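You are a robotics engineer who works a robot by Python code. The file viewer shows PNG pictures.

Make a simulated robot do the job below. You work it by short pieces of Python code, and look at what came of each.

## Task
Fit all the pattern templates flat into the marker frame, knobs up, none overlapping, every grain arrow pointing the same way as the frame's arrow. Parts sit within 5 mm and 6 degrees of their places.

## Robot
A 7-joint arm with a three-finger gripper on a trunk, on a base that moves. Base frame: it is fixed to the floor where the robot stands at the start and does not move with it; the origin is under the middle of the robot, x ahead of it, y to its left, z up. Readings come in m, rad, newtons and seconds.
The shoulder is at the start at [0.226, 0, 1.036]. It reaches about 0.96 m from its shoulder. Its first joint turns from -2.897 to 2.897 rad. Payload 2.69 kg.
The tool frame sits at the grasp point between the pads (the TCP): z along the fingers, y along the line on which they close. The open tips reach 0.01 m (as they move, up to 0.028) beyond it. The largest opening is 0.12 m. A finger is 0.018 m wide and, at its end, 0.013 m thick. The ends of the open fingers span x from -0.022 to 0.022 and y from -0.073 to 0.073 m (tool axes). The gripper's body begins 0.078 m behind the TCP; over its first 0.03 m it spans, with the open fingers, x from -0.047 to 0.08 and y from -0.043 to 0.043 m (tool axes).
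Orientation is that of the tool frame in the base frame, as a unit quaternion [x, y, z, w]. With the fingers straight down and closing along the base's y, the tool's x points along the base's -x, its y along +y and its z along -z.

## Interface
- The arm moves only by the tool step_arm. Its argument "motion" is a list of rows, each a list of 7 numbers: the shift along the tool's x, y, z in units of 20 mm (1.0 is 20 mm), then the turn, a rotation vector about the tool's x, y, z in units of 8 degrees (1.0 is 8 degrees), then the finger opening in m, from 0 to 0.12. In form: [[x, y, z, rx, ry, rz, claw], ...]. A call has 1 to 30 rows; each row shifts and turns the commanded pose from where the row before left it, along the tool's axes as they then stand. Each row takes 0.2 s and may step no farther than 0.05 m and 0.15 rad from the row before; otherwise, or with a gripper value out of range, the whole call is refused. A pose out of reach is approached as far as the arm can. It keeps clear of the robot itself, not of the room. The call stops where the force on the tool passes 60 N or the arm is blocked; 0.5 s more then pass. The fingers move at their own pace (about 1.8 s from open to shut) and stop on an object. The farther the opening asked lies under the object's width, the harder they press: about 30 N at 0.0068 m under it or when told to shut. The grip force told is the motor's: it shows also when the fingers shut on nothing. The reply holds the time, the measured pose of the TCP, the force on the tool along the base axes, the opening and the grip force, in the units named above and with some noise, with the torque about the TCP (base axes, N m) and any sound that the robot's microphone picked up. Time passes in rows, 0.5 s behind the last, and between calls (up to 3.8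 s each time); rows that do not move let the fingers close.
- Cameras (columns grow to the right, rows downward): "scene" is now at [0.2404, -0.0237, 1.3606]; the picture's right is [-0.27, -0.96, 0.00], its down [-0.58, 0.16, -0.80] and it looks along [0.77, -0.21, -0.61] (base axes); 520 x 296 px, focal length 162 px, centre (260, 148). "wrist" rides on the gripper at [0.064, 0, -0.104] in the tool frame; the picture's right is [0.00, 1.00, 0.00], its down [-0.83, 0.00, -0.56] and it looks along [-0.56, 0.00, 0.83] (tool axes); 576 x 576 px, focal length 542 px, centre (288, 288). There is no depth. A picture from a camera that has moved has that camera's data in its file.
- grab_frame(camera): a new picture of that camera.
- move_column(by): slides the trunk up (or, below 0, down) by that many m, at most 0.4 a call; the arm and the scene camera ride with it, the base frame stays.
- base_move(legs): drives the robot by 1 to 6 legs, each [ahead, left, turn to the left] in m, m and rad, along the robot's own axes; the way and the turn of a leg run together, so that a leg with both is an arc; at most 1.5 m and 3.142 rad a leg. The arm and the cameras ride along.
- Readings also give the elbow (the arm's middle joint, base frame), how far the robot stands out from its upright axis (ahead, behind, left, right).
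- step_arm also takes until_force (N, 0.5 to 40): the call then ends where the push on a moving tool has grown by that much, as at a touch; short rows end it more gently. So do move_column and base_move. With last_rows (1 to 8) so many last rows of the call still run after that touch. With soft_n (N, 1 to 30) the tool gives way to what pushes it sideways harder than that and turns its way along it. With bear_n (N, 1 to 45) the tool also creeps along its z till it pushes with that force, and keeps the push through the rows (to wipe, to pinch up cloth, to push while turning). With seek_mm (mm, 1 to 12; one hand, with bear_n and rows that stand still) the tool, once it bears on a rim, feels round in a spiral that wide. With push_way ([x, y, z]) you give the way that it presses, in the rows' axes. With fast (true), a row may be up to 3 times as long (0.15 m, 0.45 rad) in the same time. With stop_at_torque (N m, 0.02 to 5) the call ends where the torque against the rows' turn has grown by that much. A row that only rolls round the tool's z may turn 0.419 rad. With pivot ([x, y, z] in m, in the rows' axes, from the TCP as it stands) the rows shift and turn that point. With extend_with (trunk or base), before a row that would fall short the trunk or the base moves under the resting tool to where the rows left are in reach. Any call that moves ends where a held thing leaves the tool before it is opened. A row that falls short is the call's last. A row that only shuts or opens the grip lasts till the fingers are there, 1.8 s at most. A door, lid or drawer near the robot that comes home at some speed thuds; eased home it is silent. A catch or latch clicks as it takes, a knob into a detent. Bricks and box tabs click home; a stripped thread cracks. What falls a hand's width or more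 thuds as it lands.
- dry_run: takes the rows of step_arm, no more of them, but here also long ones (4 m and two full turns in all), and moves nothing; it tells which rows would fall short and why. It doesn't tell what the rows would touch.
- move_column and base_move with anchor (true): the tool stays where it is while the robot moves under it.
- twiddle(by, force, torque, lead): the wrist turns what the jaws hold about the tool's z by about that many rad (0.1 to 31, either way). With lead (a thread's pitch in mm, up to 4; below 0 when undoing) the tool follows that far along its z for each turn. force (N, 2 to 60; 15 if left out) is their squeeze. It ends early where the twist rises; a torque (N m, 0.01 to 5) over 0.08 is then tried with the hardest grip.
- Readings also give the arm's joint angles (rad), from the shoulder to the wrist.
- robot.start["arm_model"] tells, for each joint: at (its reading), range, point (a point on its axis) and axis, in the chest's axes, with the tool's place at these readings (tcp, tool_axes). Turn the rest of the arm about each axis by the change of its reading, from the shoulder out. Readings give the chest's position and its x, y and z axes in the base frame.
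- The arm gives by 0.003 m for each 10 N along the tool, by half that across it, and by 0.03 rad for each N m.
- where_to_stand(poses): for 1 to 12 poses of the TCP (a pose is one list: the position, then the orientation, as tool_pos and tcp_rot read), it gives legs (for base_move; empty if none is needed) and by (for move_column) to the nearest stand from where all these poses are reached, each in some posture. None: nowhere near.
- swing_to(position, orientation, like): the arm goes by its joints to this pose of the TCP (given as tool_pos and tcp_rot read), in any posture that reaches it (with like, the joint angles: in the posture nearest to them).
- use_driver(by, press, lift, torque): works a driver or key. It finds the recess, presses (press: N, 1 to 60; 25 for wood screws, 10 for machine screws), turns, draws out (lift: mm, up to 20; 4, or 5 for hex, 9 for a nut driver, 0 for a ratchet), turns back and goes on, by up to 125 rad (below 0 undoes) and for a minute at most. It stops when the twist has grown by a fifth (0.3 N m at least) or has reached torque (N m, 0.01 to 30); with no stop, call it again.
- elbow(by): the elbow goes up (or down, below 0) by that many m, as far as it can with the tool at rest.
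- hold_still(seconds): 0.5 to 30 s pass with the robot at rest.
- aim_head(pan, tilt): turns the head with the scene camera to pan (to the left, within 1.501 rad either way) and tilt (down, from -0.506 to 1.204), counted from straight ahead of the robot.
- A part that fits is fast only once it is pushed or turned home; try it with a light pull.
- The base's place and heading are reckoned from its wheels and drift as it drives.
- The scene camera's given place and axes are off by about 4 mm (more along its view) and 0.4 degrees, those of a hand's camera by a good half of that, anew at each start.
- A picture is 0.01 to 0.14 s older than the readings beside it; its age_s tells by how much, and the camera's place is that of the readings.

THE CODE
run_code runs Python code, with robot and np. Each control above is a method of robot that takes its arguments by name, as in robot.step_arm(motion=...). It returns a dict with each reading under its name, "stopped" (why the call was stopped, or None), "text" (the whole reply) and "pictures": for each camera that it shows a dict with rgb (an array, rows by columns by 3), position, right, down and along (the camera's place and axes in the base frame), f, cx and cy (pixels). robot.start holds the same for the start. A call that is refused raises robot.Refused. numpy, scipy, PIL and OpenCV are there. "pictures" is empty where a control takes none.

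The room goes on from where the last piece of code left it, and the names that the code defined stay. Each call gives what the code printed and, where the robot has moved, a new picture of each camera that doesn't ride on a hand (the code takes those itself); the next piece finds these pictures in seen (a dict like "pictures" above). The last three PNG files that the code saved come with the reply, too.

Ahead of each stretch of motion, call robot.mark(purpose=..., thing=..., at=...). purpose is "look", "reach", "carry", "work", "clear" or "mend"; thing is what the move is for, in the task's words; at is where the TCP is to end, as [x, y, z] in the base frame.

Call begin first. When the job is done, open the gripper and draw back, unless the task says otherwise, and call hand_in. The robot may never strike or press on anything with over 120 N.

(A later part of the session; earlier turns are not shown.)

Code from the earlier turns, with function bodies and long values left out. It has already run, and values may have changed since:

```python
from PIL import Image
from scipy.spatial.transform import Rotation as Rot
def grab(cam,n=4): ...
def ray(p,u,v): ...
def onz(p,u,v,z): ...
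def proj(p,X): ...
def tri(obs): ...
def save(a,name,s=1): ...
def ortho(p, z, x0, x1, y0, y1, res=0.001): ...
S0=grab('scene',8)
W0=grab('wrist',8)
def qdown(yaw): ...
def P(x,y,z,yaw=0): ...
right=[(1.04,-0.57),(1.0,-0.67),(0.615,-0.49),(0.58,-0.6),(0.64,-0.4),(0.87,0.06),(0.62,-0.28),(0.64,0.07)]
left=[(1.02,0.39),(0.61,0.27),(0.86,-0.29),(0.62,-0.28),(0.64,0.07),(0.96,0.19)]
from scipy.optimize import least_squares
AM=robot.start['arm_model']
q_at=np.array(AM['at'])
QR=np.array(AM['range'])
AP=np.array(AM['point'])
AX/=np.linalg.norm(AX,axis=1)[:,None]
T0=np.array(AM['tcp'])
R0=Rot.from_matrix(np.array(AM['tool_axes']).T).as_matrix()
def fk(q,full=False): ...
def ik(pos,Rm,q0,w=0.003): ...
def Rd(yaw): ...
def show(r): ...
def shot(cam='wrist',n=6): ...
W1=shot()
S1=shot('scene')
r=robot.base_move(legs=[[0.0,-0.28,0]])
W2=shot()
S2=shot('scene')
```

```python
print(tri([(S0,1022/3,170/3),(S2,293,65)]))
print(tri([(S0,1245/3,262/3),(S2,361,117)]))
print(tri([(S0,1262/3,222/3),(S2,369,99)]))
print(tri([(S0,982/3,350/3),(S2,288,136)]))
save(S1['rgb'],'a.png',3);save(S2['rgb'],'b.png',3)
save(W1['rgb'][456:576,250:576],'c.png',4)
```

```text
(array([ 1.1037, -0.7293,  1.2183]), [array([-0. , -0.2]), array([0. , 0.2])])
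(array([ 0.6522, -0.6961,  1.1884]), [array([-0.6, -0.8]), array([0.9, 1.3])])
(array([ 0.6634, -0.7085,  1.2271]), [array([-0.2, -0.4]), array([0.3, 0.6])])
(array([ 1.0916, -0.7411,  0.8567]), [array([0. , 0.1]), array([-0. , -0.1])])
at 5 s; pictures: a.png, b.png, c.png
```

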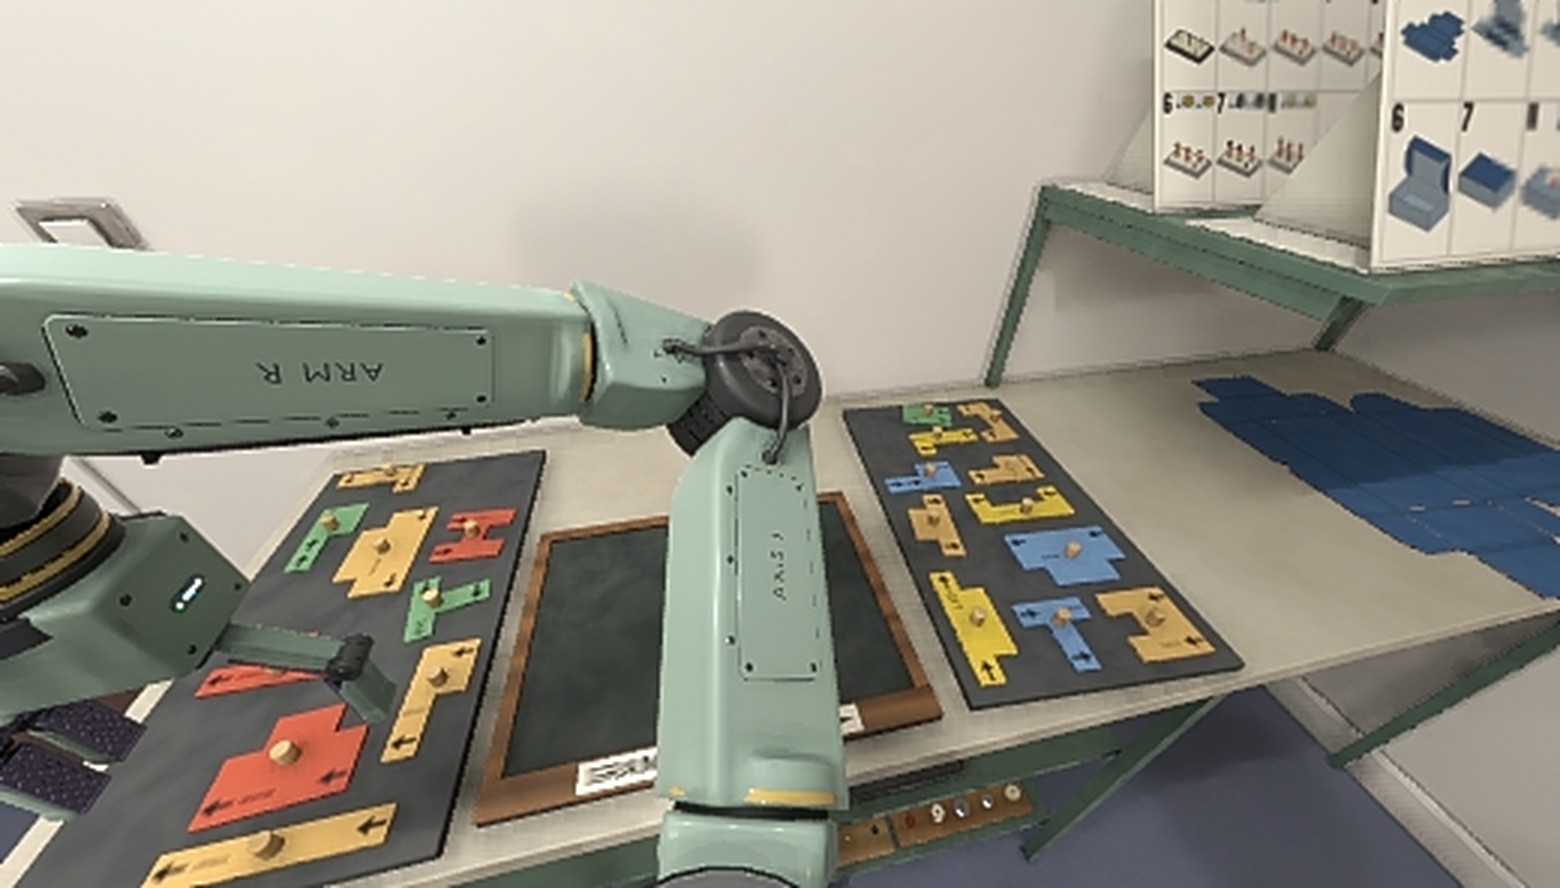

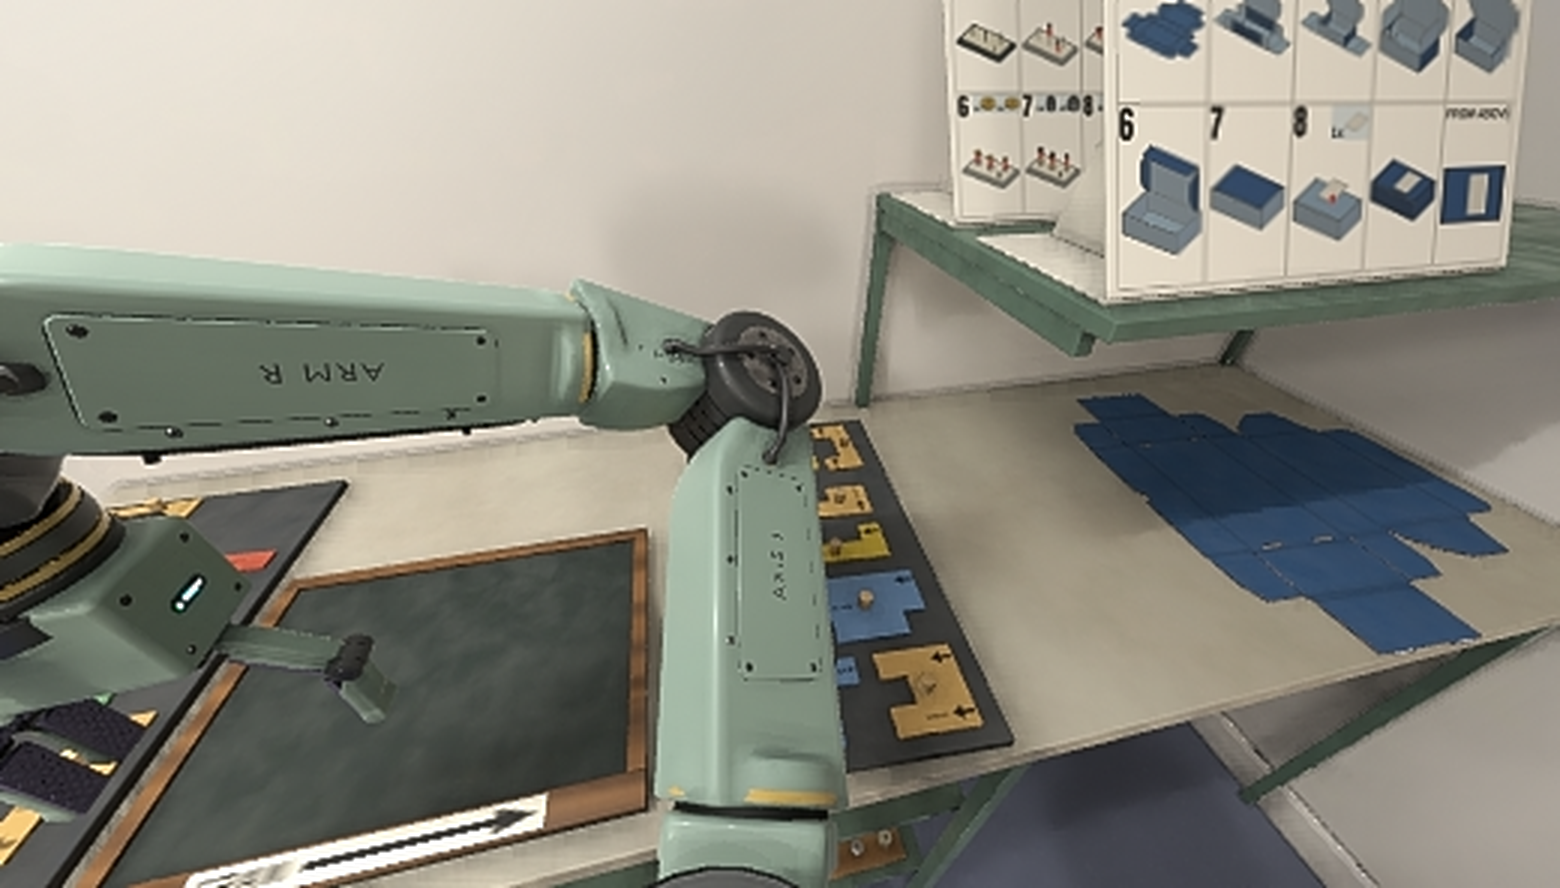

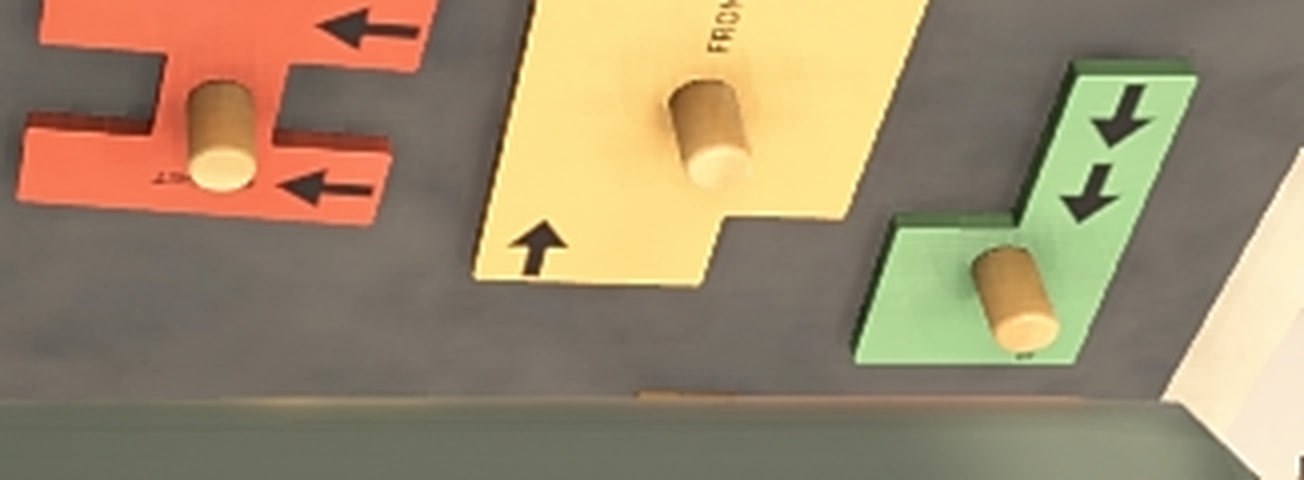

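```python
save(ortho(S1,0.855,0.5,1.2,-0.75,0.55,0.001),'a.png')
save(ortho(S1,0.855,0.95,1.2,0.2,0.5,0.0003),'b.png')
save(S1['rgb'][148:172,105:150],'c.png',24)
```

```text
at 5 s; pictures: a.png, b.png, c.png
```

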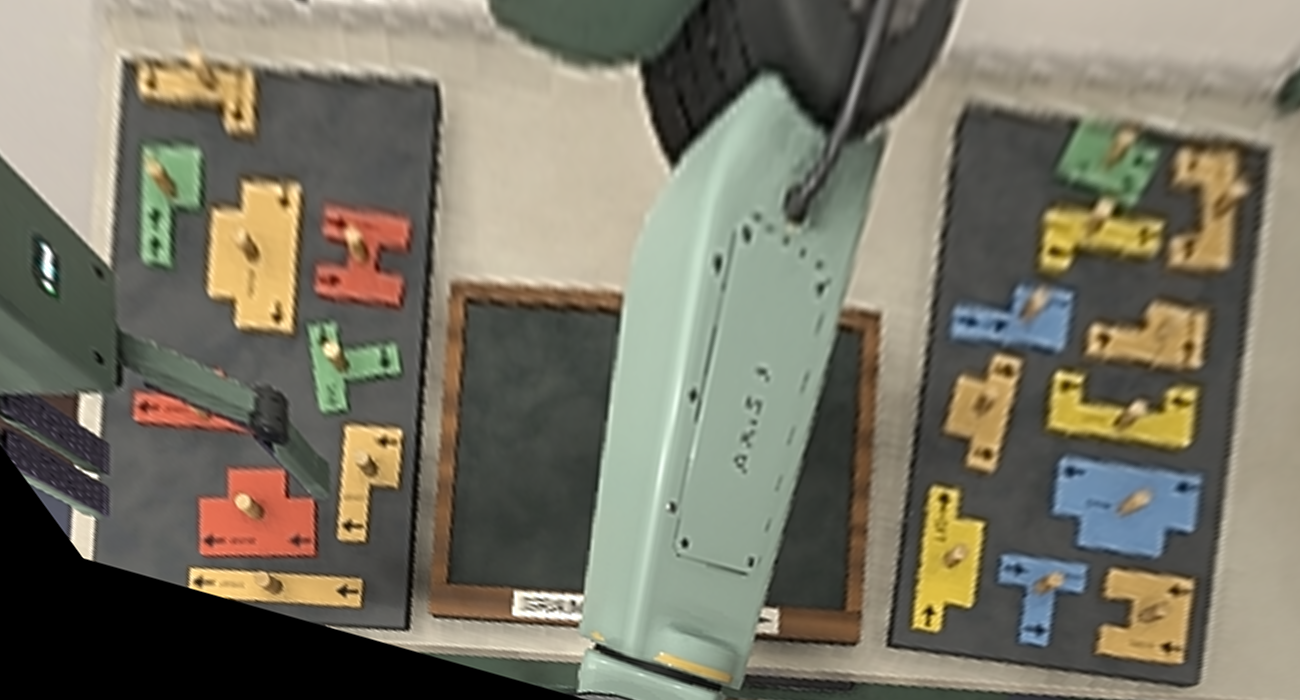

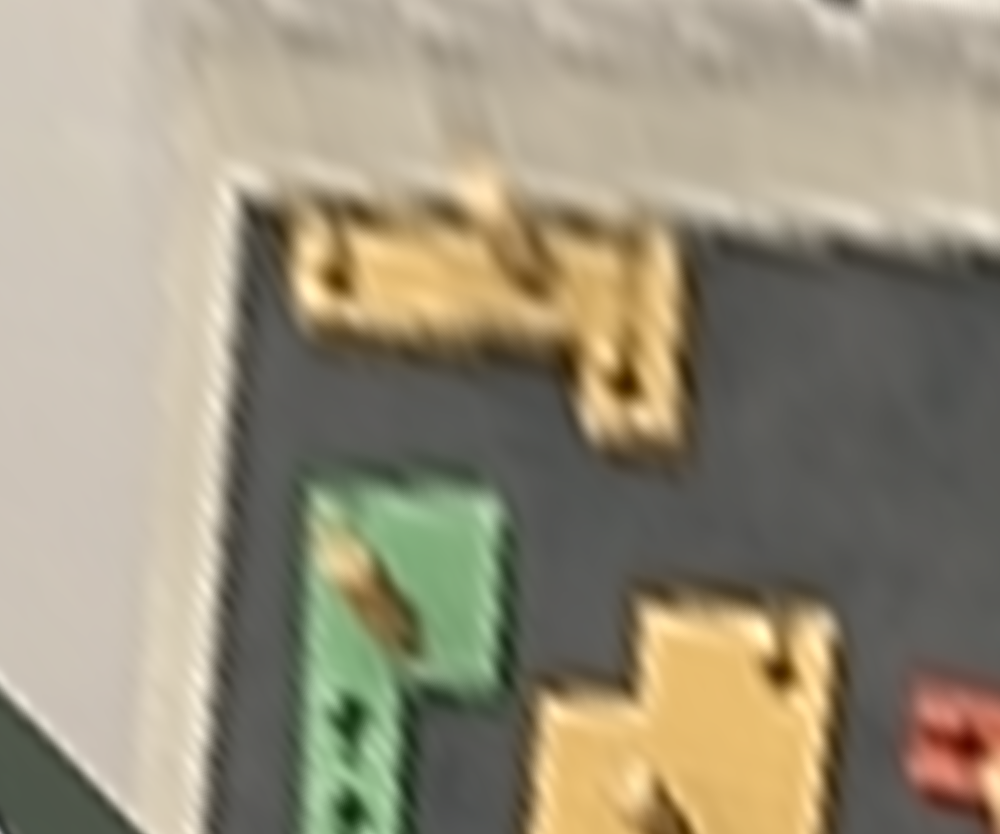

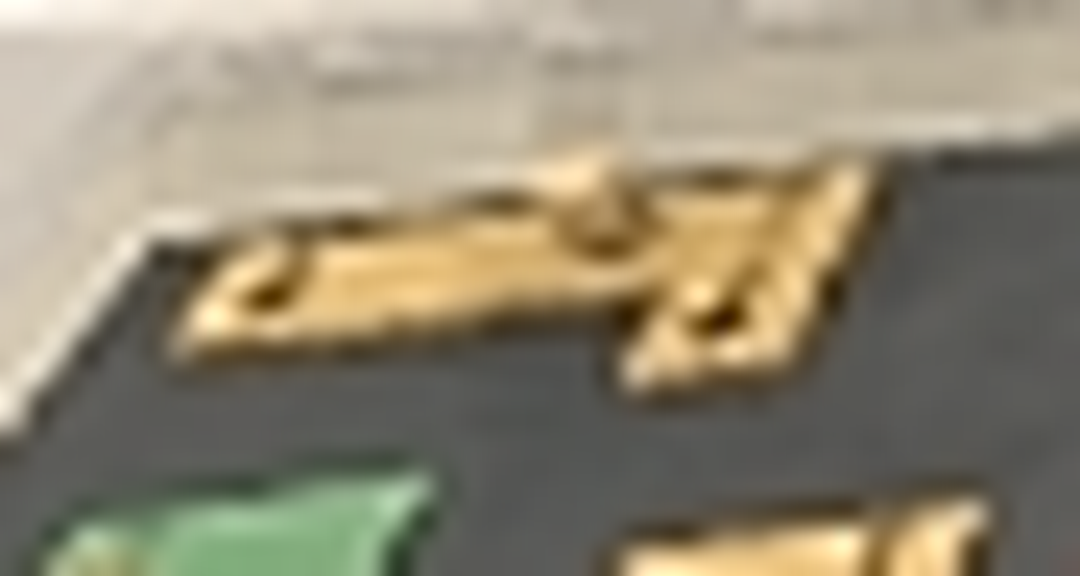

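```python
def Rq(q): return Rot.from_quat(q).as_matrix()
def yaw_of(R):
    M=R@Rd(0).T; return np.arctan2(M[1,0]-M[0,1],M[0,0]+M[1,1])
def rows_from(p0,R0,poses):
    rows=[];p,R=np.array(p0,float),R0
    for pp,RR,g in poses:
        rows.append([*(R.T@(pp-p)/0.02),*(Rot.from_matrix(R.T@RR).as_rotvec()/np.radians(8)),g]); p,R=np.array(pp,float),RR
    return [[float(a) for a in r] for r in rows]
def ease(n,a=0.25):
    t=(np.arange(n)+0.5)/n; v=np.minimum(1,np.minimum(t,1-t)/a+0.15); return np.cumsum(v)/v.sum()
last=r
p0=np.array(r['tool_pos']);Rc=Rq(r['tcp_rot'])
tgt=np.array([0.72,-0.34,1.05]);yw=np.radians(-35)
poses=[(p0+(tgt-p0)*s,Rd(yw*s),0.12) for s in ease(8)]
rows=rows_from(p0,Rc,poses)
d=robot.dry_run(motion=rows);print(d)
ch=np.array(r['chest position'])
for j2 in(1.6,1.8,2.0):
    q0=np.array(r['joint angles']);q0[1]=j2
    q,e=ik(tgt-ch,Rd(yw),q0,w=np.array([1e-4,.01,1e-4,1e-4,1e-4,1e-4,1e-4]));print(q,e,fk(q,True)[2][3]+ch)
```

```text
{'stopped': None, 'text': 'every row is in reach', 'every row is in reach': '', 'pictures': {}}
[ 0.9948  1.7424 -0.9427  2.0787 -1.0756  2.0071 -1.279 ] 5.839164276948344e-05 [ 0.5904 -0.6333  1.118 ]
[ 1.0358  1.7999 -0.9758  2.0786 -1.0489  1.946  -1.3162] 3.457507360999804e-08 [ 0.5768 -0.6372  1.1371]
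[ 1.1639  1.9999 -1.0723  2.0785 -0.947   1.7493 -1.4477] 4.961744190097808e-08 [ 0.5305 -0.6363  1.2012]
at 5 s; pictures: scene
```

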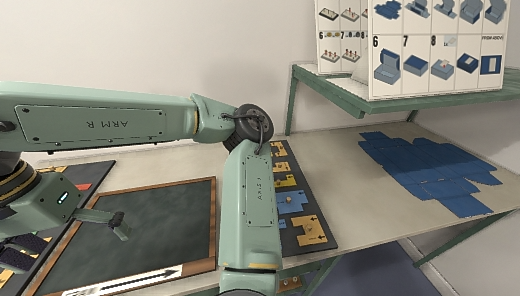

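```python
tgt=np.array([0.78,-0.31,1.06]);yw=np.radians(-55)
poses=[(p0+(tgt-p0)*s,Rd(yw*s),0.12) for s in ease(10)]
rows=rows_from(p0,Rc,poses)
robot.mark(purpose='look',thing='pattern templates on the right mat',at=tgt.tolist())
r=robot.step_arm(motion=rows);show(r)
W3=shot();S3=shot('scene')
save(ortho(W3,0.855,0.55,1.15,-0.8,-0.2,0.0005),'a.png')
save(W3['rgb'],'b.png',2)
```

```text
{'stopped': None, 'time_s': 7.1, 'tool_pos': [0.7785, -0.311, 1.0614], 'tcp_rot': [0.463, 0.887, 0.0, -0.002], 'wrist_force': [0.3, -1.1, -0.5], 'gripper_width': 0.1201, 'grasp_force': 0.0, 'joint angles': [0.909, 1.897, -1.094, 1.878, -1.089, 1.894, -1.051], 'elbow': [0.6065, -0.6011, 1.1686], 'robot x, y, heading': [0.1496, -0.3567, -0.007], 'chest position': [0.2752, -0.3549, 1.0359]}
at 7 s; pictures: scene, a.png, b.png
```

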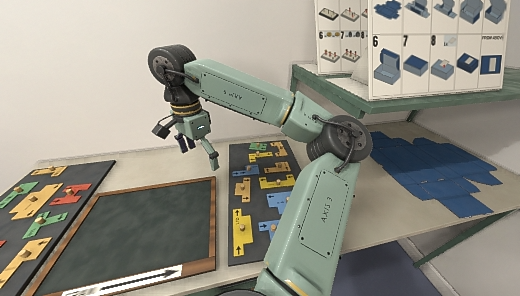

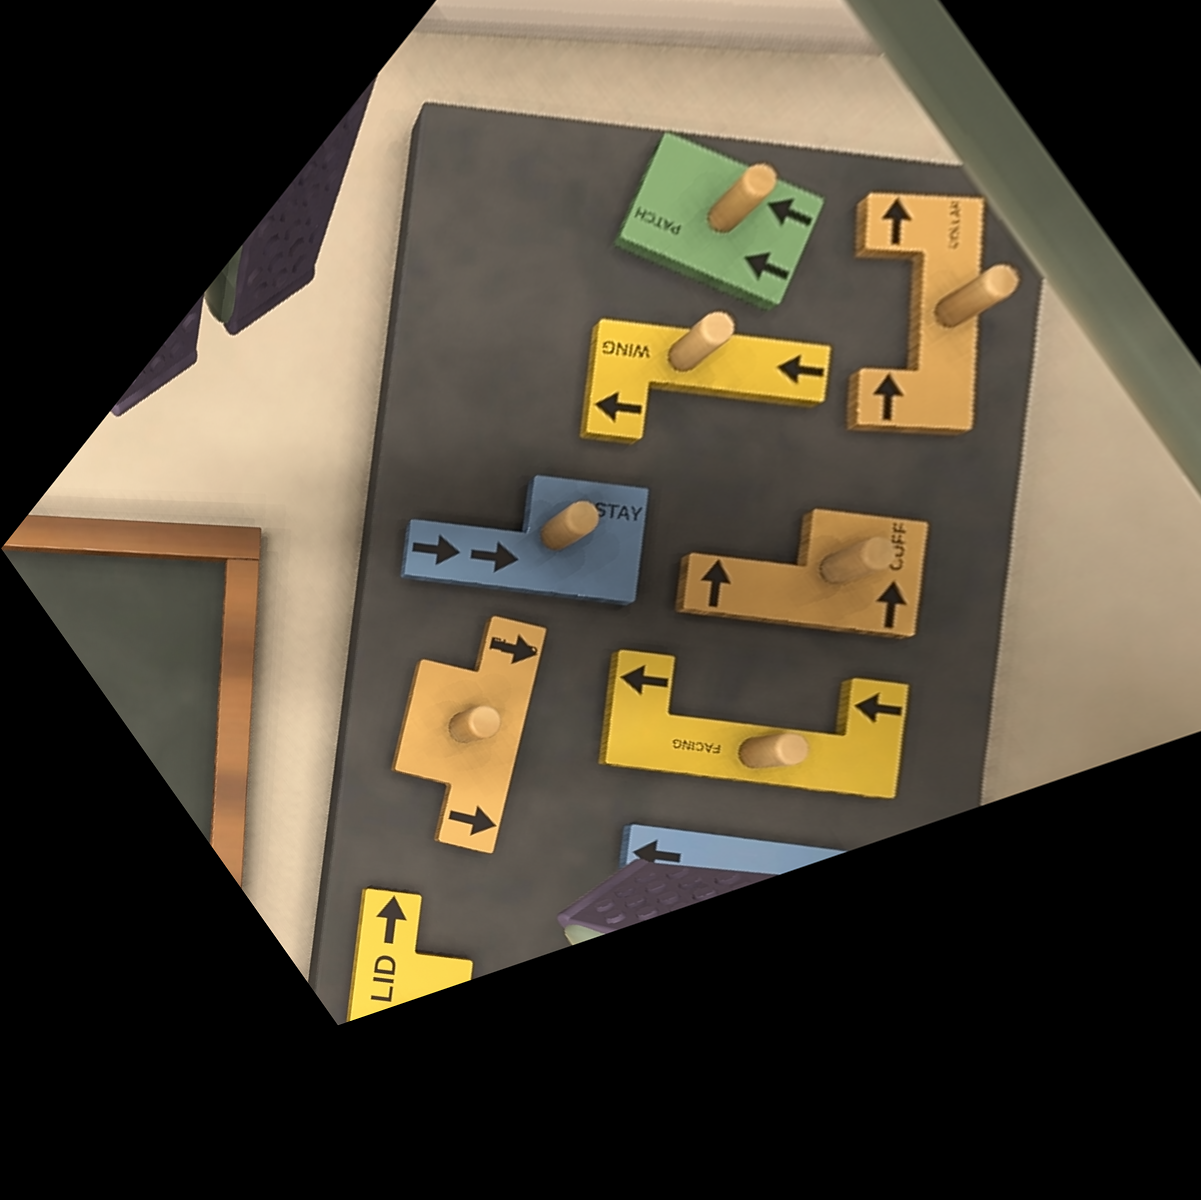

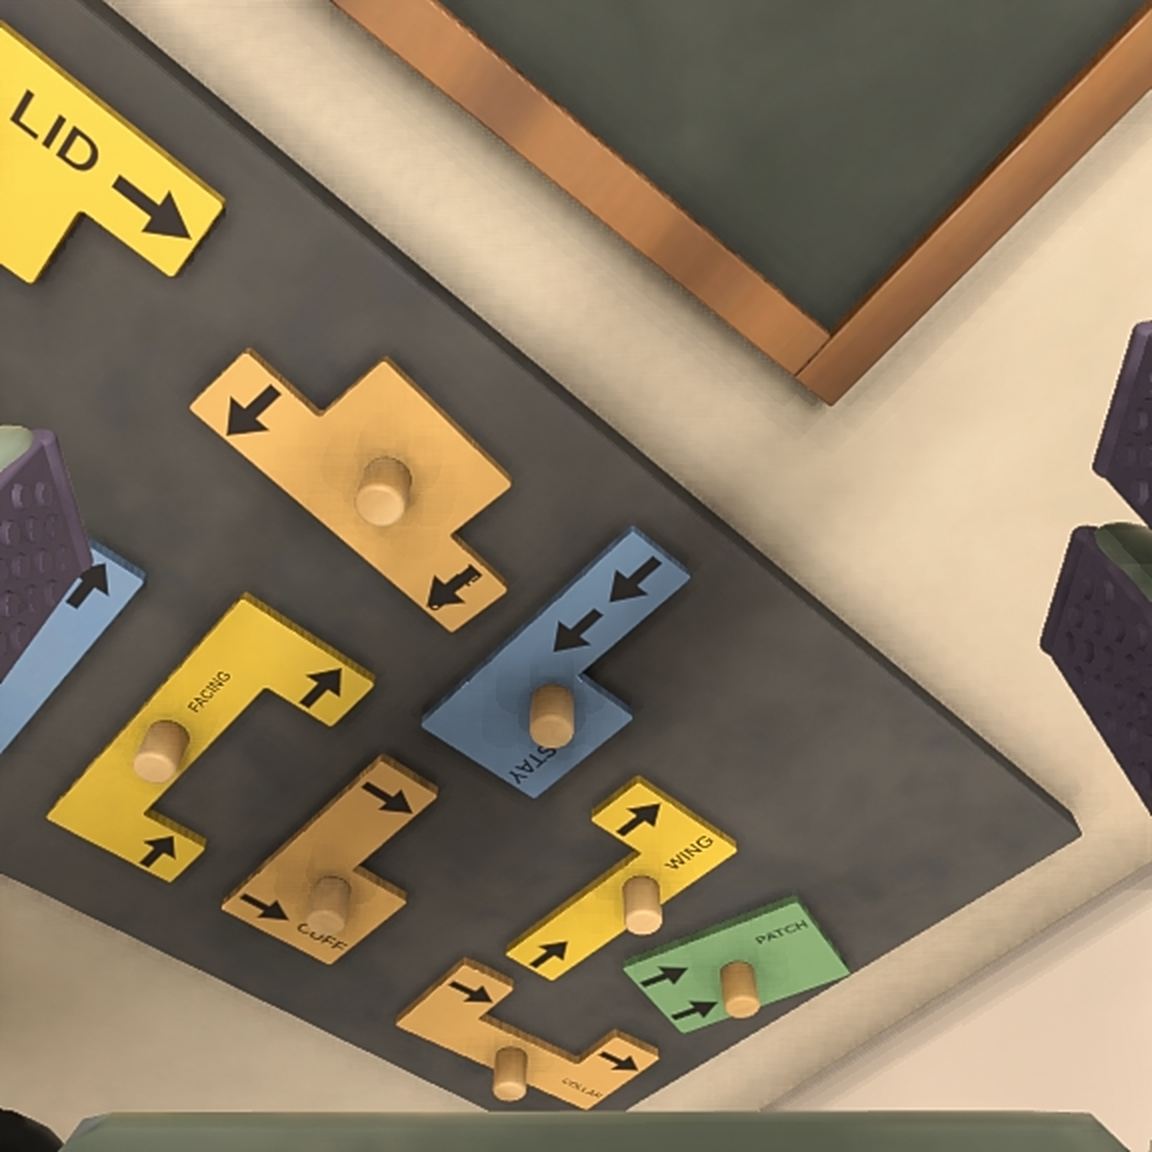

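```python
ims=[ortho(p,0.855,0.5,0.78,-0.7,-0.33,0.0005) for p in(S0,S1,S2,S3)]
save(np.vstack([np.hstack(ims[:2]),np.hstack(ims[2:])]),'a.png')
save(S1['rgb'][172:238,305:415],'b.png',12)
```

```text
at 7 s; pictures: a.png, b.png
```

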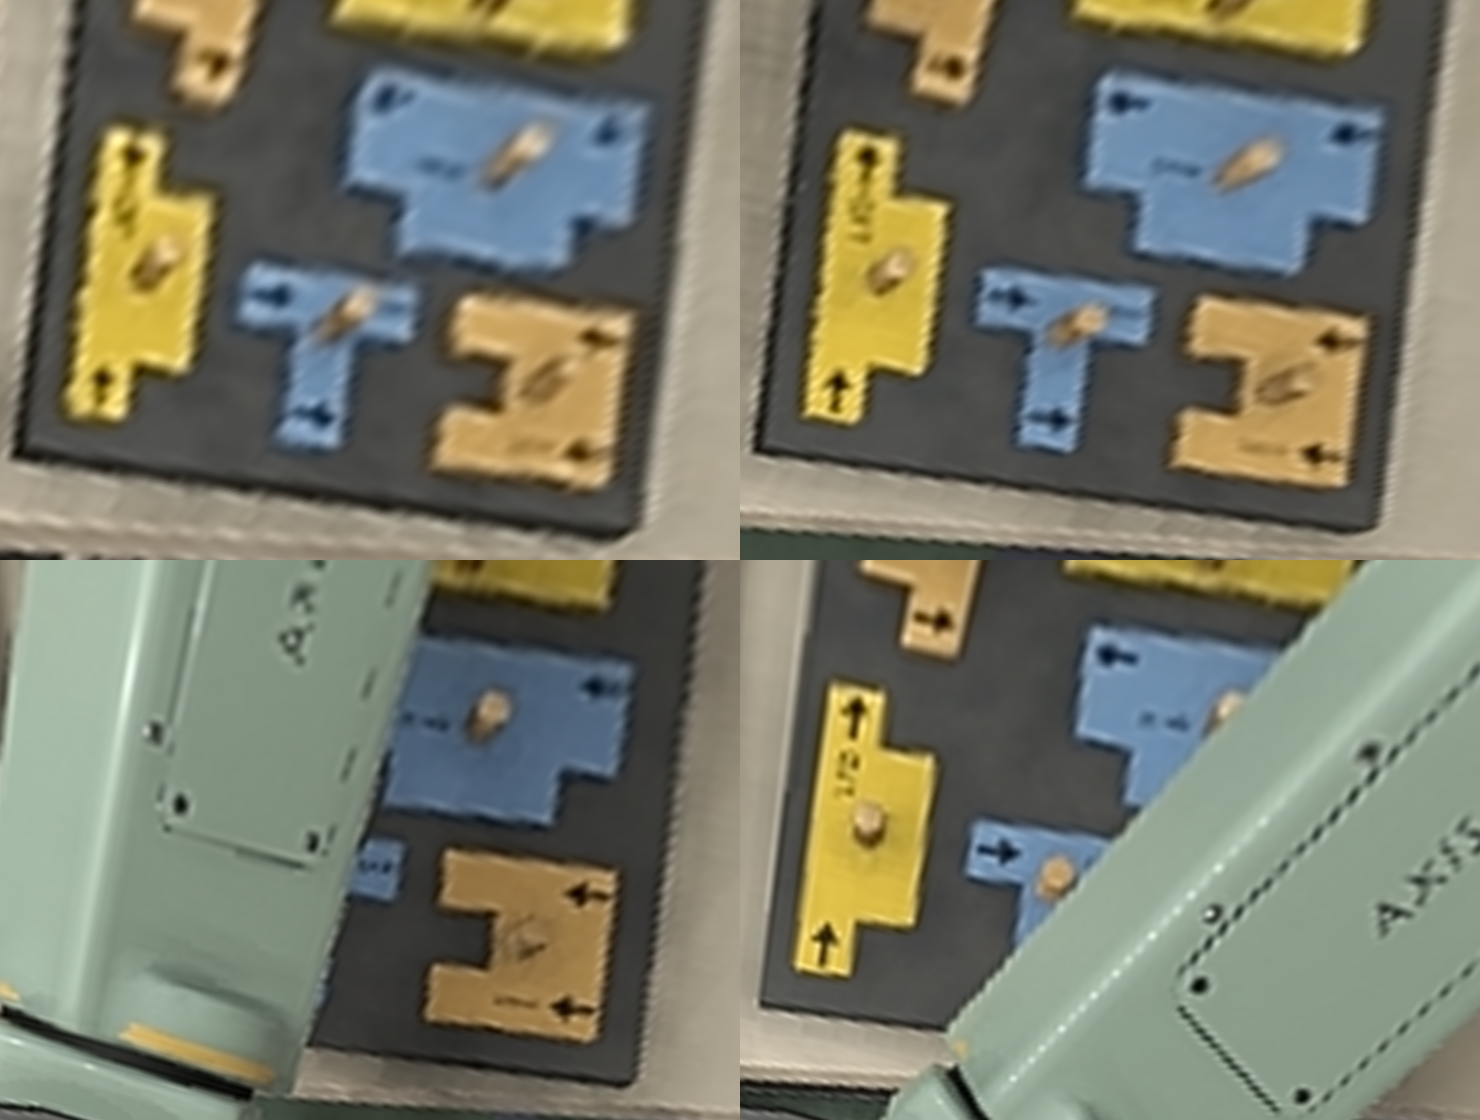

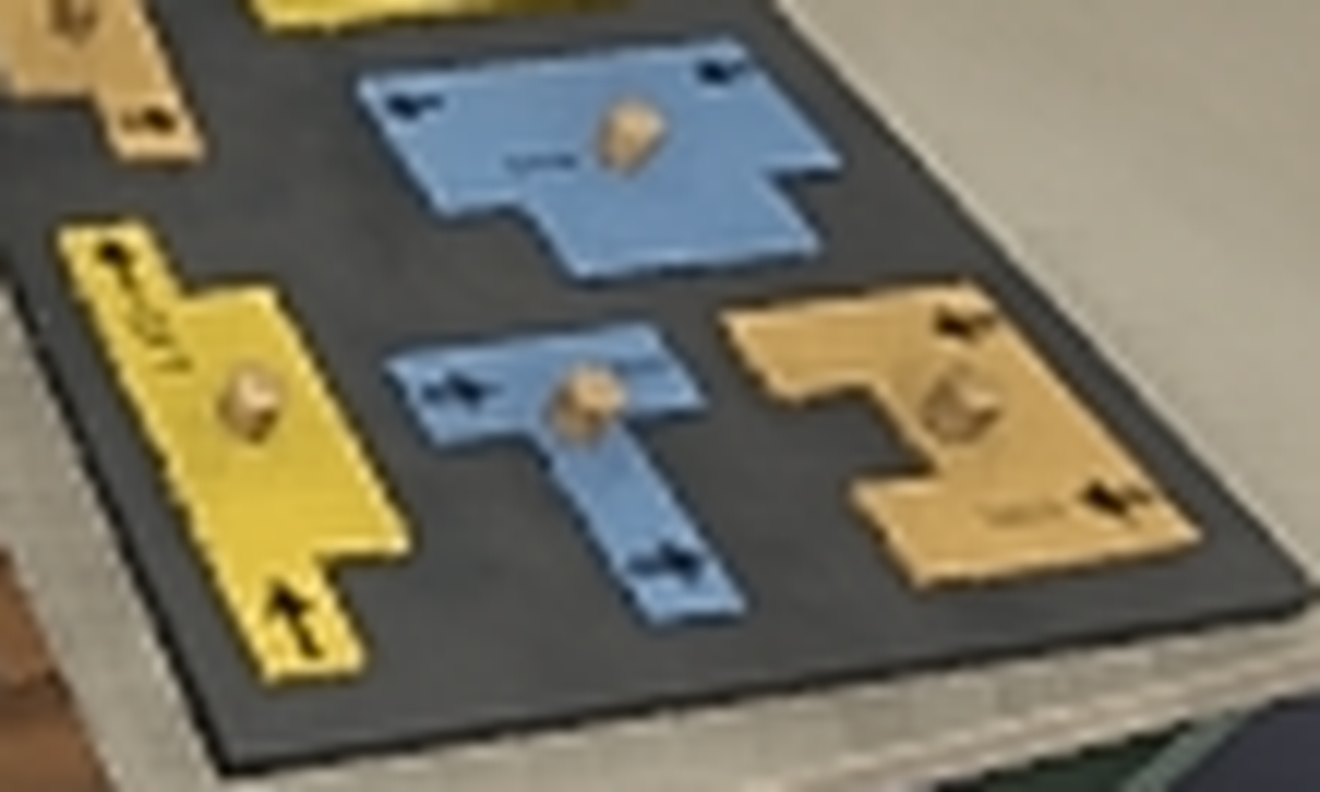

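```python
import shutil,time
print(shutil.which('gcc'),shutil.which('cc'))
# shape as seen from above (up=+x), arrow, rough centre of bounding box (x,y), rough extra turn (deg, ccw)
RAW={
'PATCH':('XXX/XXX','L',(1.040,-0.560),-23),
'WING':('XXXX/X...','L',(0.960,-0.552),-6),
'COLLAR':('XX/.X/.X/XX','U',(0.995,-0.660),-3),
'STAY':('..XX/XXXX','R',(0.883,-0.463),-6),
'CUFF':('..XX/XXXX','U',(0.868,-0.603),-6),
'FLAP':('.X/XX/XX/.X','R',(0.787,-0.432),-13),
'FACING':('X...X/XXXXX','L',(0.788,-0.578),-6),
'BIGBLUE':('XXXXX/XXXXX/.XXX.','L',(0.695,-0.575),-7),
'LID':('X./XX/XX/XX/X.','U',(0.640,-0.400),-7),
'BLUET':('XXX/.X./.X.','R',(0.603,-0.487),-6),
'TANU':('XXX/.XX/XXX','L',(0.585,-0.595),-6),
'STRAP':('XXXXXX','L',(0.613,0.265),-3),
'BASE':('.XX./XXXX/XXXX','L',(0.689,0.284),0),
'COVER':('XX/XX/X./X.','L',(0.719,0.170),-3),
'YOKE':('..X../XXXXX','L',(0.804,0.335),-3),
'TAB':('X../XXX/X..','D',(0.842,0.185),8),
'FRONT':('.XX/XXX/XXX/XXX/.XX','D',(0.945,0.292),-3),
'H':('XXX/.X./XXX','R',(0.945,0.182),-6),
'GREENP':('XX/XX/X./X.','U',(0.993,0.375),0),
'TANL':('XXXX/...X','D',(1.100,0.350),-3),
}
KROT={'R':0,'U':-1,'L':2,'D':1}   # quarter turns ccw that bring the arrow to the right
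SH={}
for n,(s,a,_,_) in RAW.items():
    m=np.array([[c=='X' for c in row] for row in s.split('/')]); SH[n]=np.rot90(m,KROT[a])
print(sum(m.sum() for m in SH.values()))
names=list(SH);H_,W_=10,14
place=[[] for _ in range(140)]
for i,n in enumerate(names):
    m=SH[n]
    for r0 in range(H_-m.shape[0]+1):
        for c0 in range(W_-m.shape[1]+1):
            cells=[int((c0+c)*H_+r0+rr) for rr,c in zip(*np.nonzero(m))]
            place[min(cells)].append((1<<i,sum(1<<k for k in cells),(n,r0,c0)))
FULL=(1<<140)-1;sols=[];cnt=0;t0=time.time()
def dfs(occ,used,path):
    global cnt
    cnt+=1
    if occ==FULL: sols.append(list(path));return
    if cnt%100000==0 and time.time()-t0>50: raise TimeoutError
    k=((occ+1)&~occ).bit_length()-1
    for b,mk,info in place[k]:
        if not(used&b) and not(occ&mk):
            path.append(info);dfs(occ|mk,used|b,path);path.pop()
try: dfs(0,0,[])
except TimeoutError: print('timeout')
print(cnt,len(sols),time.time()-t0)
for s in sols[:6]:
    g=[['']*14 for _ in range(10)]
    for n,r0,c0 in s:
        for rr,c in zip(*np.nonzero(SH[n])): g[r0+rr][c0+c]=n[:4].ljust(4)
    print('\n'.join(' '.join(x) for x in g));print()
```

```text
None None
140
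1624843 1 2.7790658473968506
FACI FACI FACI FACI FACI PATC PATC PATC TAB  FRON FRON FRON FRON FRON
FACI H    H    H    FACI PATC PATC PATC TAB  FRON FRON FRON FRON FRON
TANL TANL H    GREE GREE GREE GREE TAB  TAB  TAB  FRON FRON FRON FLAP
TANL H    H    H    COLL GREE GREE COLL BASE BASE BASE BASE FLAP FLAP
TANL TANU TANU TANU COLL COLL COLL COLL BASE BASE BASE BASE FLAP FLAP
TANL TANU TANU STRA STRA STRA STRA STRA STRA BASE BASE STAY STAY FLAP
CUFF TANU TANU TANU YOKE YOKE YOKE YOKE YOKE STAY STAY STAY STAY COVE
CUFF LID  LID  LID  LID  LID  YOKE BIGB BIGB BIGB BLUE BLUE BLUE COVE
CUFF CUFF LID  LID  LID  WING BIGB BIGB BIGB BIGB BIGB BLUE COVE COVE
CUFF CUFF WING WING WING WING BIGB BIGB BIGB BIGB BIGB BLUE COVE COVE
at 7 s; pictures: none, as the robot has not moved
```

```python
SOL={n:(r0,c0) for n,r0,c0 in sols[0]}
def camR(p): return np.stack([p['right'],p['down'],p['along']],1)
for p,tp,q in[(W0,[0.4371,0.2349,1.0684],[0,1,0,0]),(W1,[0.5855,0.1662,1.0681],[0.001,1,0,0]),(W2,[0.5875,-0.1198,1.0673],[0.001,1,0,0]),(W3,r['tool_pos'],r['tcp_rot'])]:
    R=Rq(q);print(p['position'],R.T@(p['position']-tp),(R.T@camR(p)).ravel())
print(r['tool_pos'],r['tcp_rot'],r['text'])
g=robot.grab_frame(camera='wrist');print(g['text'],g['taken'])
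save(W0['rgb'][290:400,195:345],'a.png',8)
save(W3['rgb'][160:280,85:265],'b.png',7)
save(W2['rgb'][400:480,0:120],'c.png',8)
```

```text
[0.3713 0.2354 1.1716] [ 0.0658  0.0005 -0.1032] [ 0.0029 -0.8317 -0.5552  1.      0.0028  0.0011  0.0006 -0.5552  0.8317]
[0.5214 0.1646 1.1705] [ 0.0641 -0.0017 -0.1024] [ 0.0049 -0.8315 -0.5555  1.      0.0043  0.0025  0.0003 -0.5555  0.8315]
[ 0.5211 -0.1212  1.1705] [ 0.0664 -0.0015 -0.1032] [ 0.0041 -0.8309 -0.5564  1.      0.0028  0.0032 -0.0012 -0.5564  0.8309]
[ 0.7401 -0.2588  1.1648] [ 0.0651 -0.0019 -0.1032] [ 0.006  -0.8308 -0.5565  1.0001  0.0056  0.0023  0.0013 -0.5566  0.8308]
[0.7785, -0.311, 1.0614] [0.463, 0.887, 0.0, -0.002] time_s: 7.1
tool_pos: [0.7785, -0.311, 1.0614]
tcp_rot: [0.463, 0.887, 0.0, -0.002]
wrist_force: [0.3, -1.1, -0.5]
moment: [0.03, -0.02, -0.03]
gripper_width: 0.1201
grasp_force: 0.0
joint angles: [0.909, 1.897, -1.094, 1.878, -1.089, 1.894, -1.051]
elbow: [0.6065, -0.6011, 1.1686]
joints allow a turn about the tool's z of: [4.189, -1.92]
trunk travel left (down, up): [-0.613, 0.0]
robot x, y, heading: [0.1496, -0.3567, -0.007]
stands out: [0.707, 0.306, 0.306, 0.313]
chest position: [0.2752, -0.3549, 1.0359]
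chest axes: [[1.0, -0.0016, 0.0], [0.0016, 1.0, 0.0], [0.0, 0.0, 1.0]]
head pan, tilt: [-0.274, 0.651]
taken
at 7 s; pictures: a.png, b.png, c.png
```

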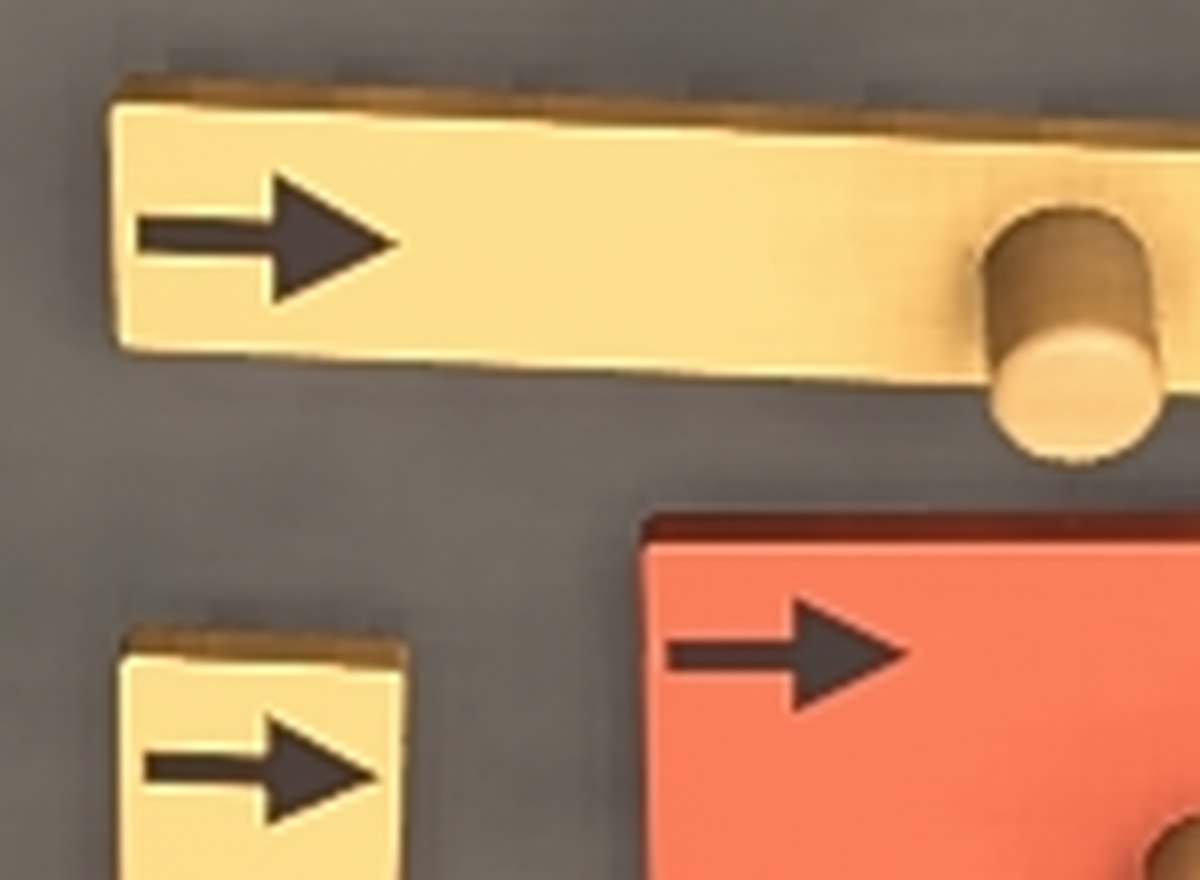

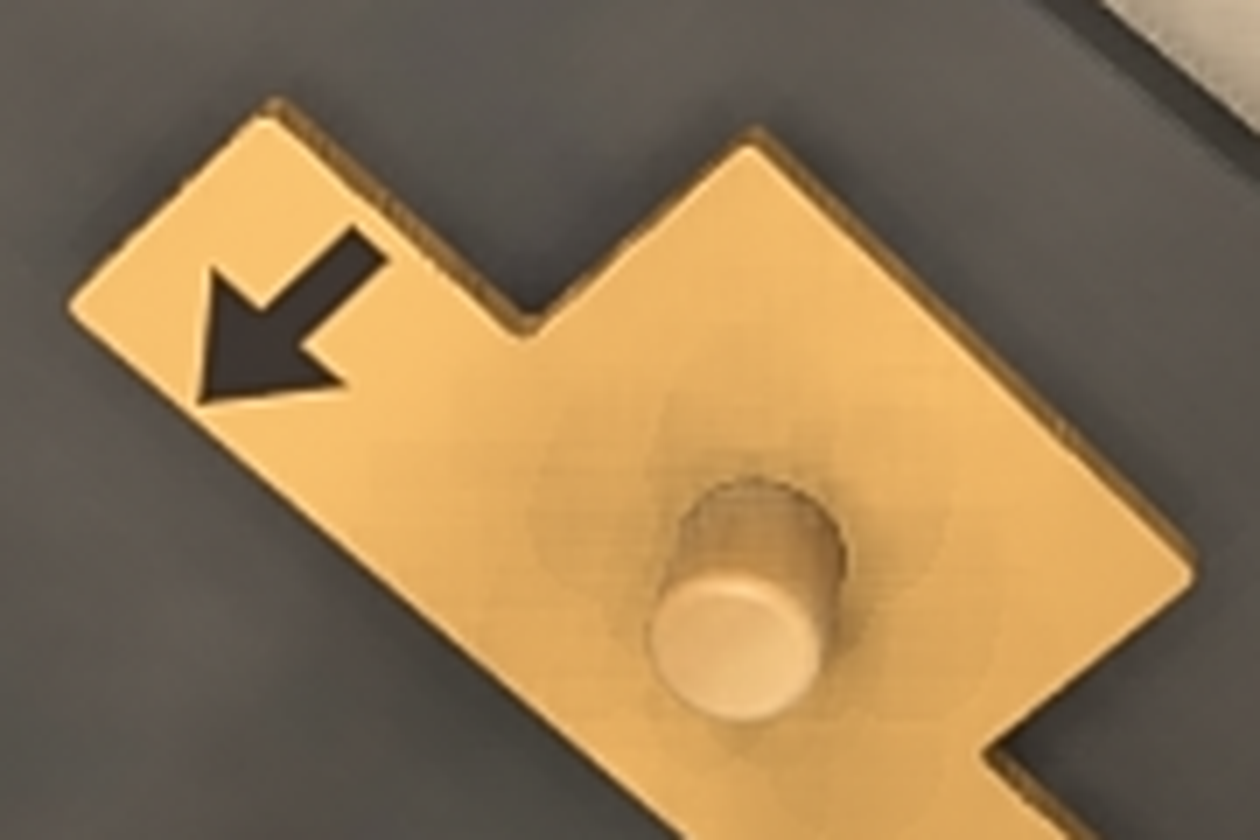

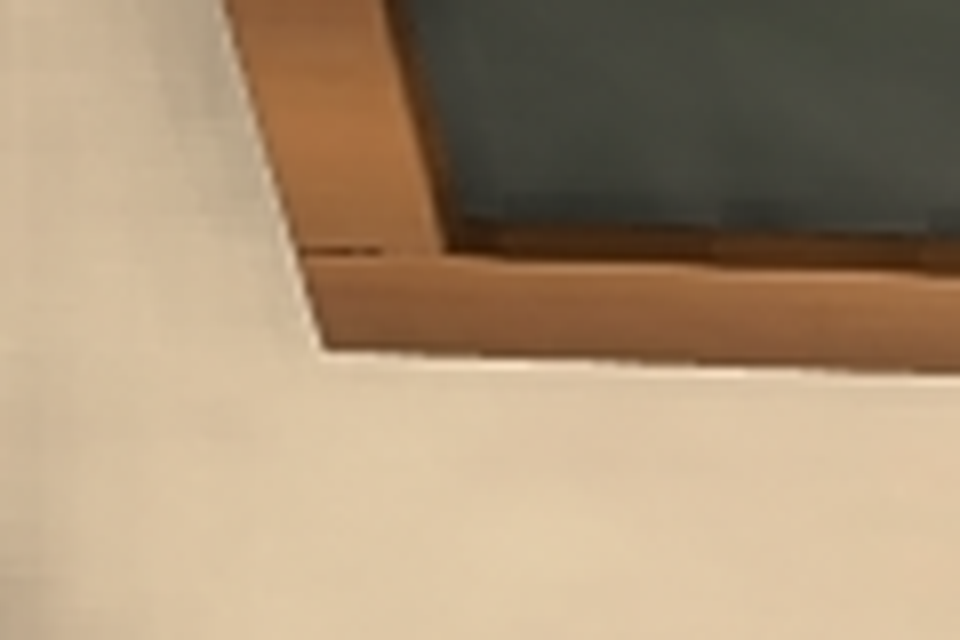

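```python
lib=r'''
import numpy as np, cv2
from scipy.spatial.transform import Rotation as Rot
from scipy.ndimage import map_coordinates, gaussian_filter1d
def R2(t): c,s=np.cos(t),np.sin(t); return np.array([[c,-s],[s,c]])
def outline(m,per=8,margin=0.09):
    """edge samples of a polyomino in cell units about its box centre: pts, outward normals"""
    h,w=m.shape;P=[];N=[]
    g=lambda r,c: 0<=r<h and 0<=c<w and m[r,c]
    for r in range(h):
        for c in range(w):
            if not m[r,c]: continue
            ctr=np.array([c+.5-w/2,h/2-r-.5])
            for dr,dc in((0,1),(0,-1),(1,0),(-1,0)):
                if g(r+dr,c+dc): continue
                n=np.array([dc,-dr],float);t=np.array([-n[1],n[0]])
                for s in (np.arange(per)+.5)/per-.5:
                    sg=1 if s>0 else -1
                    r2,c2=r-int(sg*t[1]),c+int(sg*t[0])
                    straight=g(r2,c2) and not g(r2+dr,c2+dc)
                    if not straight and abs(s)>0.5-margin: continue
                    P.append(ctr+.5*n+s*t);N.append(n)
    return np.array(P),np.array(N)
def cproj(cam,X):
    C,R,f=cam; Y=(X-C)@R
    return 288+f*Y[...,:2]/Y[...,2:3]
def lum(rgb): return rgb@np.array([0.299,0.587,0.114],np.float32)
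def find_edges(L,uv,n,rng,pol=1,tw=1.0):
    """along n (outward) find the fall (pol=1) or rise (-1) in L nearest/strongest; returns offset, strength"""
    s=np.arange(-rng-2,rng+2.01,0.25); t=np.stack([-n[:,1],n[:,0]],1); prof=0
    for k in(-tw,0,tw):
        Q=uv[:,None]+n[:,None]*s[None,:,None]+k*t[:,None]
        prof=prof+map_coordinates(L,[Q[...,1]-.5,Q[...,0]-.5],order=1,mode='nearest')/3
    g=-np.asarray(pol).reshape(-1,1)*gaussian_filter1d(prof,2.2,axis=1,order=1)*4
    gg=g*np.exp(-0.5*(s/(1.2*rng))**2); gg[:,:8]=0;gg[:,-8:]=0
    i=gg.argmax(1);a=np.arange(len(i));i=np.clip(i,2,len(s)-3)
    for _ in range(2):
        i=np.where(g[a,i+1]>g[a,i],np.minimum(i+1,len(s)-3),np.where(g[a,i-1]>g[a,i],np.maximum(i-1,2),i))
    y0,y1,y2=g[a,i-1],g[a,i],g[a,i+1];den=y0-2*y1+y2
    ok=(y1>=y0)&(y1>=y2)&(den<0)
    d=np.where(ok,0.5*(y0-y2)/np.where(ok,den,-1),0)
    return s[i]+d*.25,np.where(ok,y1,0)
'''
open('lib.py','w').write(lib);exec(lib)
OUT={n:outline(m) for n,m in SH.items()}
ANG={'R':-90,'U':0,'L':90,'D':180}
PP={n:np.array([*v[2],np.radians(ANG[v[1]]+v[3])]) for n,v in RAW.items()}
G=dict(pitch=0.029,shr=0.0005,zt=0.855,bias=0.0,fa=0.202,fb=0.145,zf=0.855,rs=0.016,rf=0.016,rn=0.034)
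def ppts(n,pose,z,G):
    P_,N_=OUT[n];R=R2(pose[2]);X=(P_*G['pitch']-N_*G['shr'])@R.T+pose[:2]
    return np.c_[X,np.full(len(X),z)],np.c_[N_@R.T,np.zeros(len(X))]
def rawcam(p):
    U,_,Vt=np.linalg.svd(camR(p));return (p['position'].copy(),U@Vt,p['f'])
def imnormal(cam,X,N):
    T=np.stack([-N[:,1],N[:,0],0*N[:,0]],1);uv=cproj(cam,X);t=cproj(cam,X+1e-4*T)-uv;t/=np.linalg.norm(t,axis=1)[:,None]
    n=np.stack([-t[:,1],t[:,0]],1);sg=np.sign(((cproj(cam,X+1e-4*N)-uv)*n).sum(1));return uv,n*sg[:,None]
def openmask():
    m=np.ones((576,576),np.uint8);m[548:]=0
    cv2.fillPoly(m,[np.array([[0,205],[33,208],[54,285],[0,352]]),np.array([[576,150],[560,158],[538,238],[534,260],[513,326],[576,420]])],0)
    m[:3]=0;m[:,:3]=0;m[:,-3:]=0;return m
OM=openmask()
def inmask(m,uv):
    i=np.floor(uv).astype(int);ok=(i>=0).all(1)&(i<576).all(1);i=np.clip(i,0,575);return ok&(m[i[:,1],i[:,0]]>0)
def fit_piece(p,cam,n,pose,z,mask,rngs=(10,6,3,2),thr=8):
    L=lum(p['rgb']);pose=np.array(pose,float)
    for rng in rngs:
        X,N=ppts(n,pose,z,G);uv,nn=imnormal(cam,X,N);ok=inmask(mask,uv)
        if ok.sum()<15: return None
        d,st=find_edges(L,uv,nn,rng);ok&=st>thr;q=uv+nn*d[:,None]
        if ok.sum()<15: return None
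        f=lambda x:((cproj(cam,ppts(n,x,z,G)[0][ok])-q[ok])*nn[ok]).sum(1)+G['bias']
        s=least_squares(f,pose,loss='cauchy',f_scale=max(0.3,rng/6),x_scale=[1e-3,1e-3,1e-2]);pose=s.x
    return pose,ok.sum(),np.median(abs(s.fun))
VIS={0:['STRAP','BASE','COVER','YOKE','TAB'],1:['STRAP','BASE','COVER','YOKE','TAB','FRONT','H','GREENP'],2:[],3:['PATCH','WING','COLLAR','STAY','CUFF','FLAP','FACING','LID']}
WV=[W0,W1,W2,W3];INI={}
for i,p in enumerate(WV):
    for n in VIS[i]:
        o=fit_piece(p,rawcam(p),n,PP[n],0.855,OM);print(i,n,o);INI[i,n]=o[0];PP[n]=o[0]
def draw(p,cam,items,name,s=2):
    im=cv2.resize(np.clip(p['rgb'],0,255).astype(np.uint8),None,fx=s,fy=s,interpolation=cv2.INTER_CUBIC)
    for X,col in items:
        for u,v in cproj(cam,X):
            if 0<u<576 and 0<v<576: cv2.circle(im,(int((u*s-.5)*16),int((v*s-.5)*16)),20,col,-1,cv2.LINE_AA,4)
    Image.fromarray(im).save(name)
draw(W1,rawcam(W1),[(ppts(n,INI[1,n],0.855,G)[0],(0,0,255)) for n in VIS[1]],'a.png')
draw(W3,rawcam(W3),[(ppts(n,INI[3,n],0.855,G)[0],(0,0,255)) for n in VIS[3]],'b.png')
```

```text
0 STRAP (array([0.6141, 0.2649, 1.5188]), np.int64(100), np.float64(0.13479190801590588))
0 BASE (array([0.6898, 0.2844, 1.5819]), np.int64(96), np.float64(0.13167647120373072))
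0 COVER (array([0.7198, 0.1705, 1.5036]), np.int64(84), np.float64(0.1436292440184852))
0 YOKE (array([0.8051, 0.3354, 1.5113]), np.int64(96), np.float64(0.13102715570364637))
0 TAB (array([0.842 , 0.1848, 3.2826]), np.int64(75), np.float64(0.16284792999029898))
1 STRAP (array([0.6086, 0.2666, 1.5191]), np.int64(87), np.float64(0.23424166126455168))
1 BASE (array([0.6841, 0.2859, 1.5815]), np.int64(76), np.float64(0.13918242356391944))
1 COVER (array([0.714 , 0.1724, 1.5055]), np.int64(84), np.float64(0.1278365037353456))
1 YOKE (array([0.7993, 0.3368, 1.5102]), np.int64(55), np.float64(0.12127231429473295))
1 TAB (array([0.8361, 0.1868, 3.2842]), np.int64(77), np.float64(0.14285970902462444))
1 FRONT (array([0.9444, 0.2919, 3.0898]), np.int64(112), np.float64(0.08452916593970629))
1 H (array([ 0.9451,  0.1813, -1.6853]), np.int64(104), np.float64(0.13365399772888953))
1 GREENP (array([ 0.9934,  0.3747, -0.0104]), np.int64(84), np.float64(0.12218353098783571))
3 PATCH (array([ 1.0412, -0.5608,  1.1662]), np.int64(71), np.float64(0.16773425098401817))
3 WING (array([ 0.9557, -0.5534,  1.4519]), np.int64(79), np.float64(0.06065857456108998))
3 COLLAR (array([ 0.9944, -0.6599, -0.0461]), np.int64(83), np.float64(0.20296776274119646))
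3 STAY (array([ 0.8843, -0.4634, -1.6898]), np.int64(84), np.float64(0.12447561802658011))
3 CUFF (array([ 0.8674, -0.6031, -0.119 ]), np.int64(84), np.float64(0.17466423257510344))
3 FLAP (array([ 0.7863, -0.4318, -1.8058]), np.int64(80), np.float64(0.1248096542244829))
3 FACING (array([ 0.7881, -0.5774,  1.4489]), np.int64(112), np.float64(0.18551824669250835))
3 LID None
Traceback (most recent call last):
  File "code14", line 79, in <module>
    o=fit_piece(p,rawcam(p),n,PP[n],0.855,OM);print(i,n,o);INI[i,n]=o[0];PP[n]=o[0]
                                                                    ~^^^
TypeError: 'NoneType' object is not subscriptable
at 7 s; pictures: none, as the robot has not moved
```

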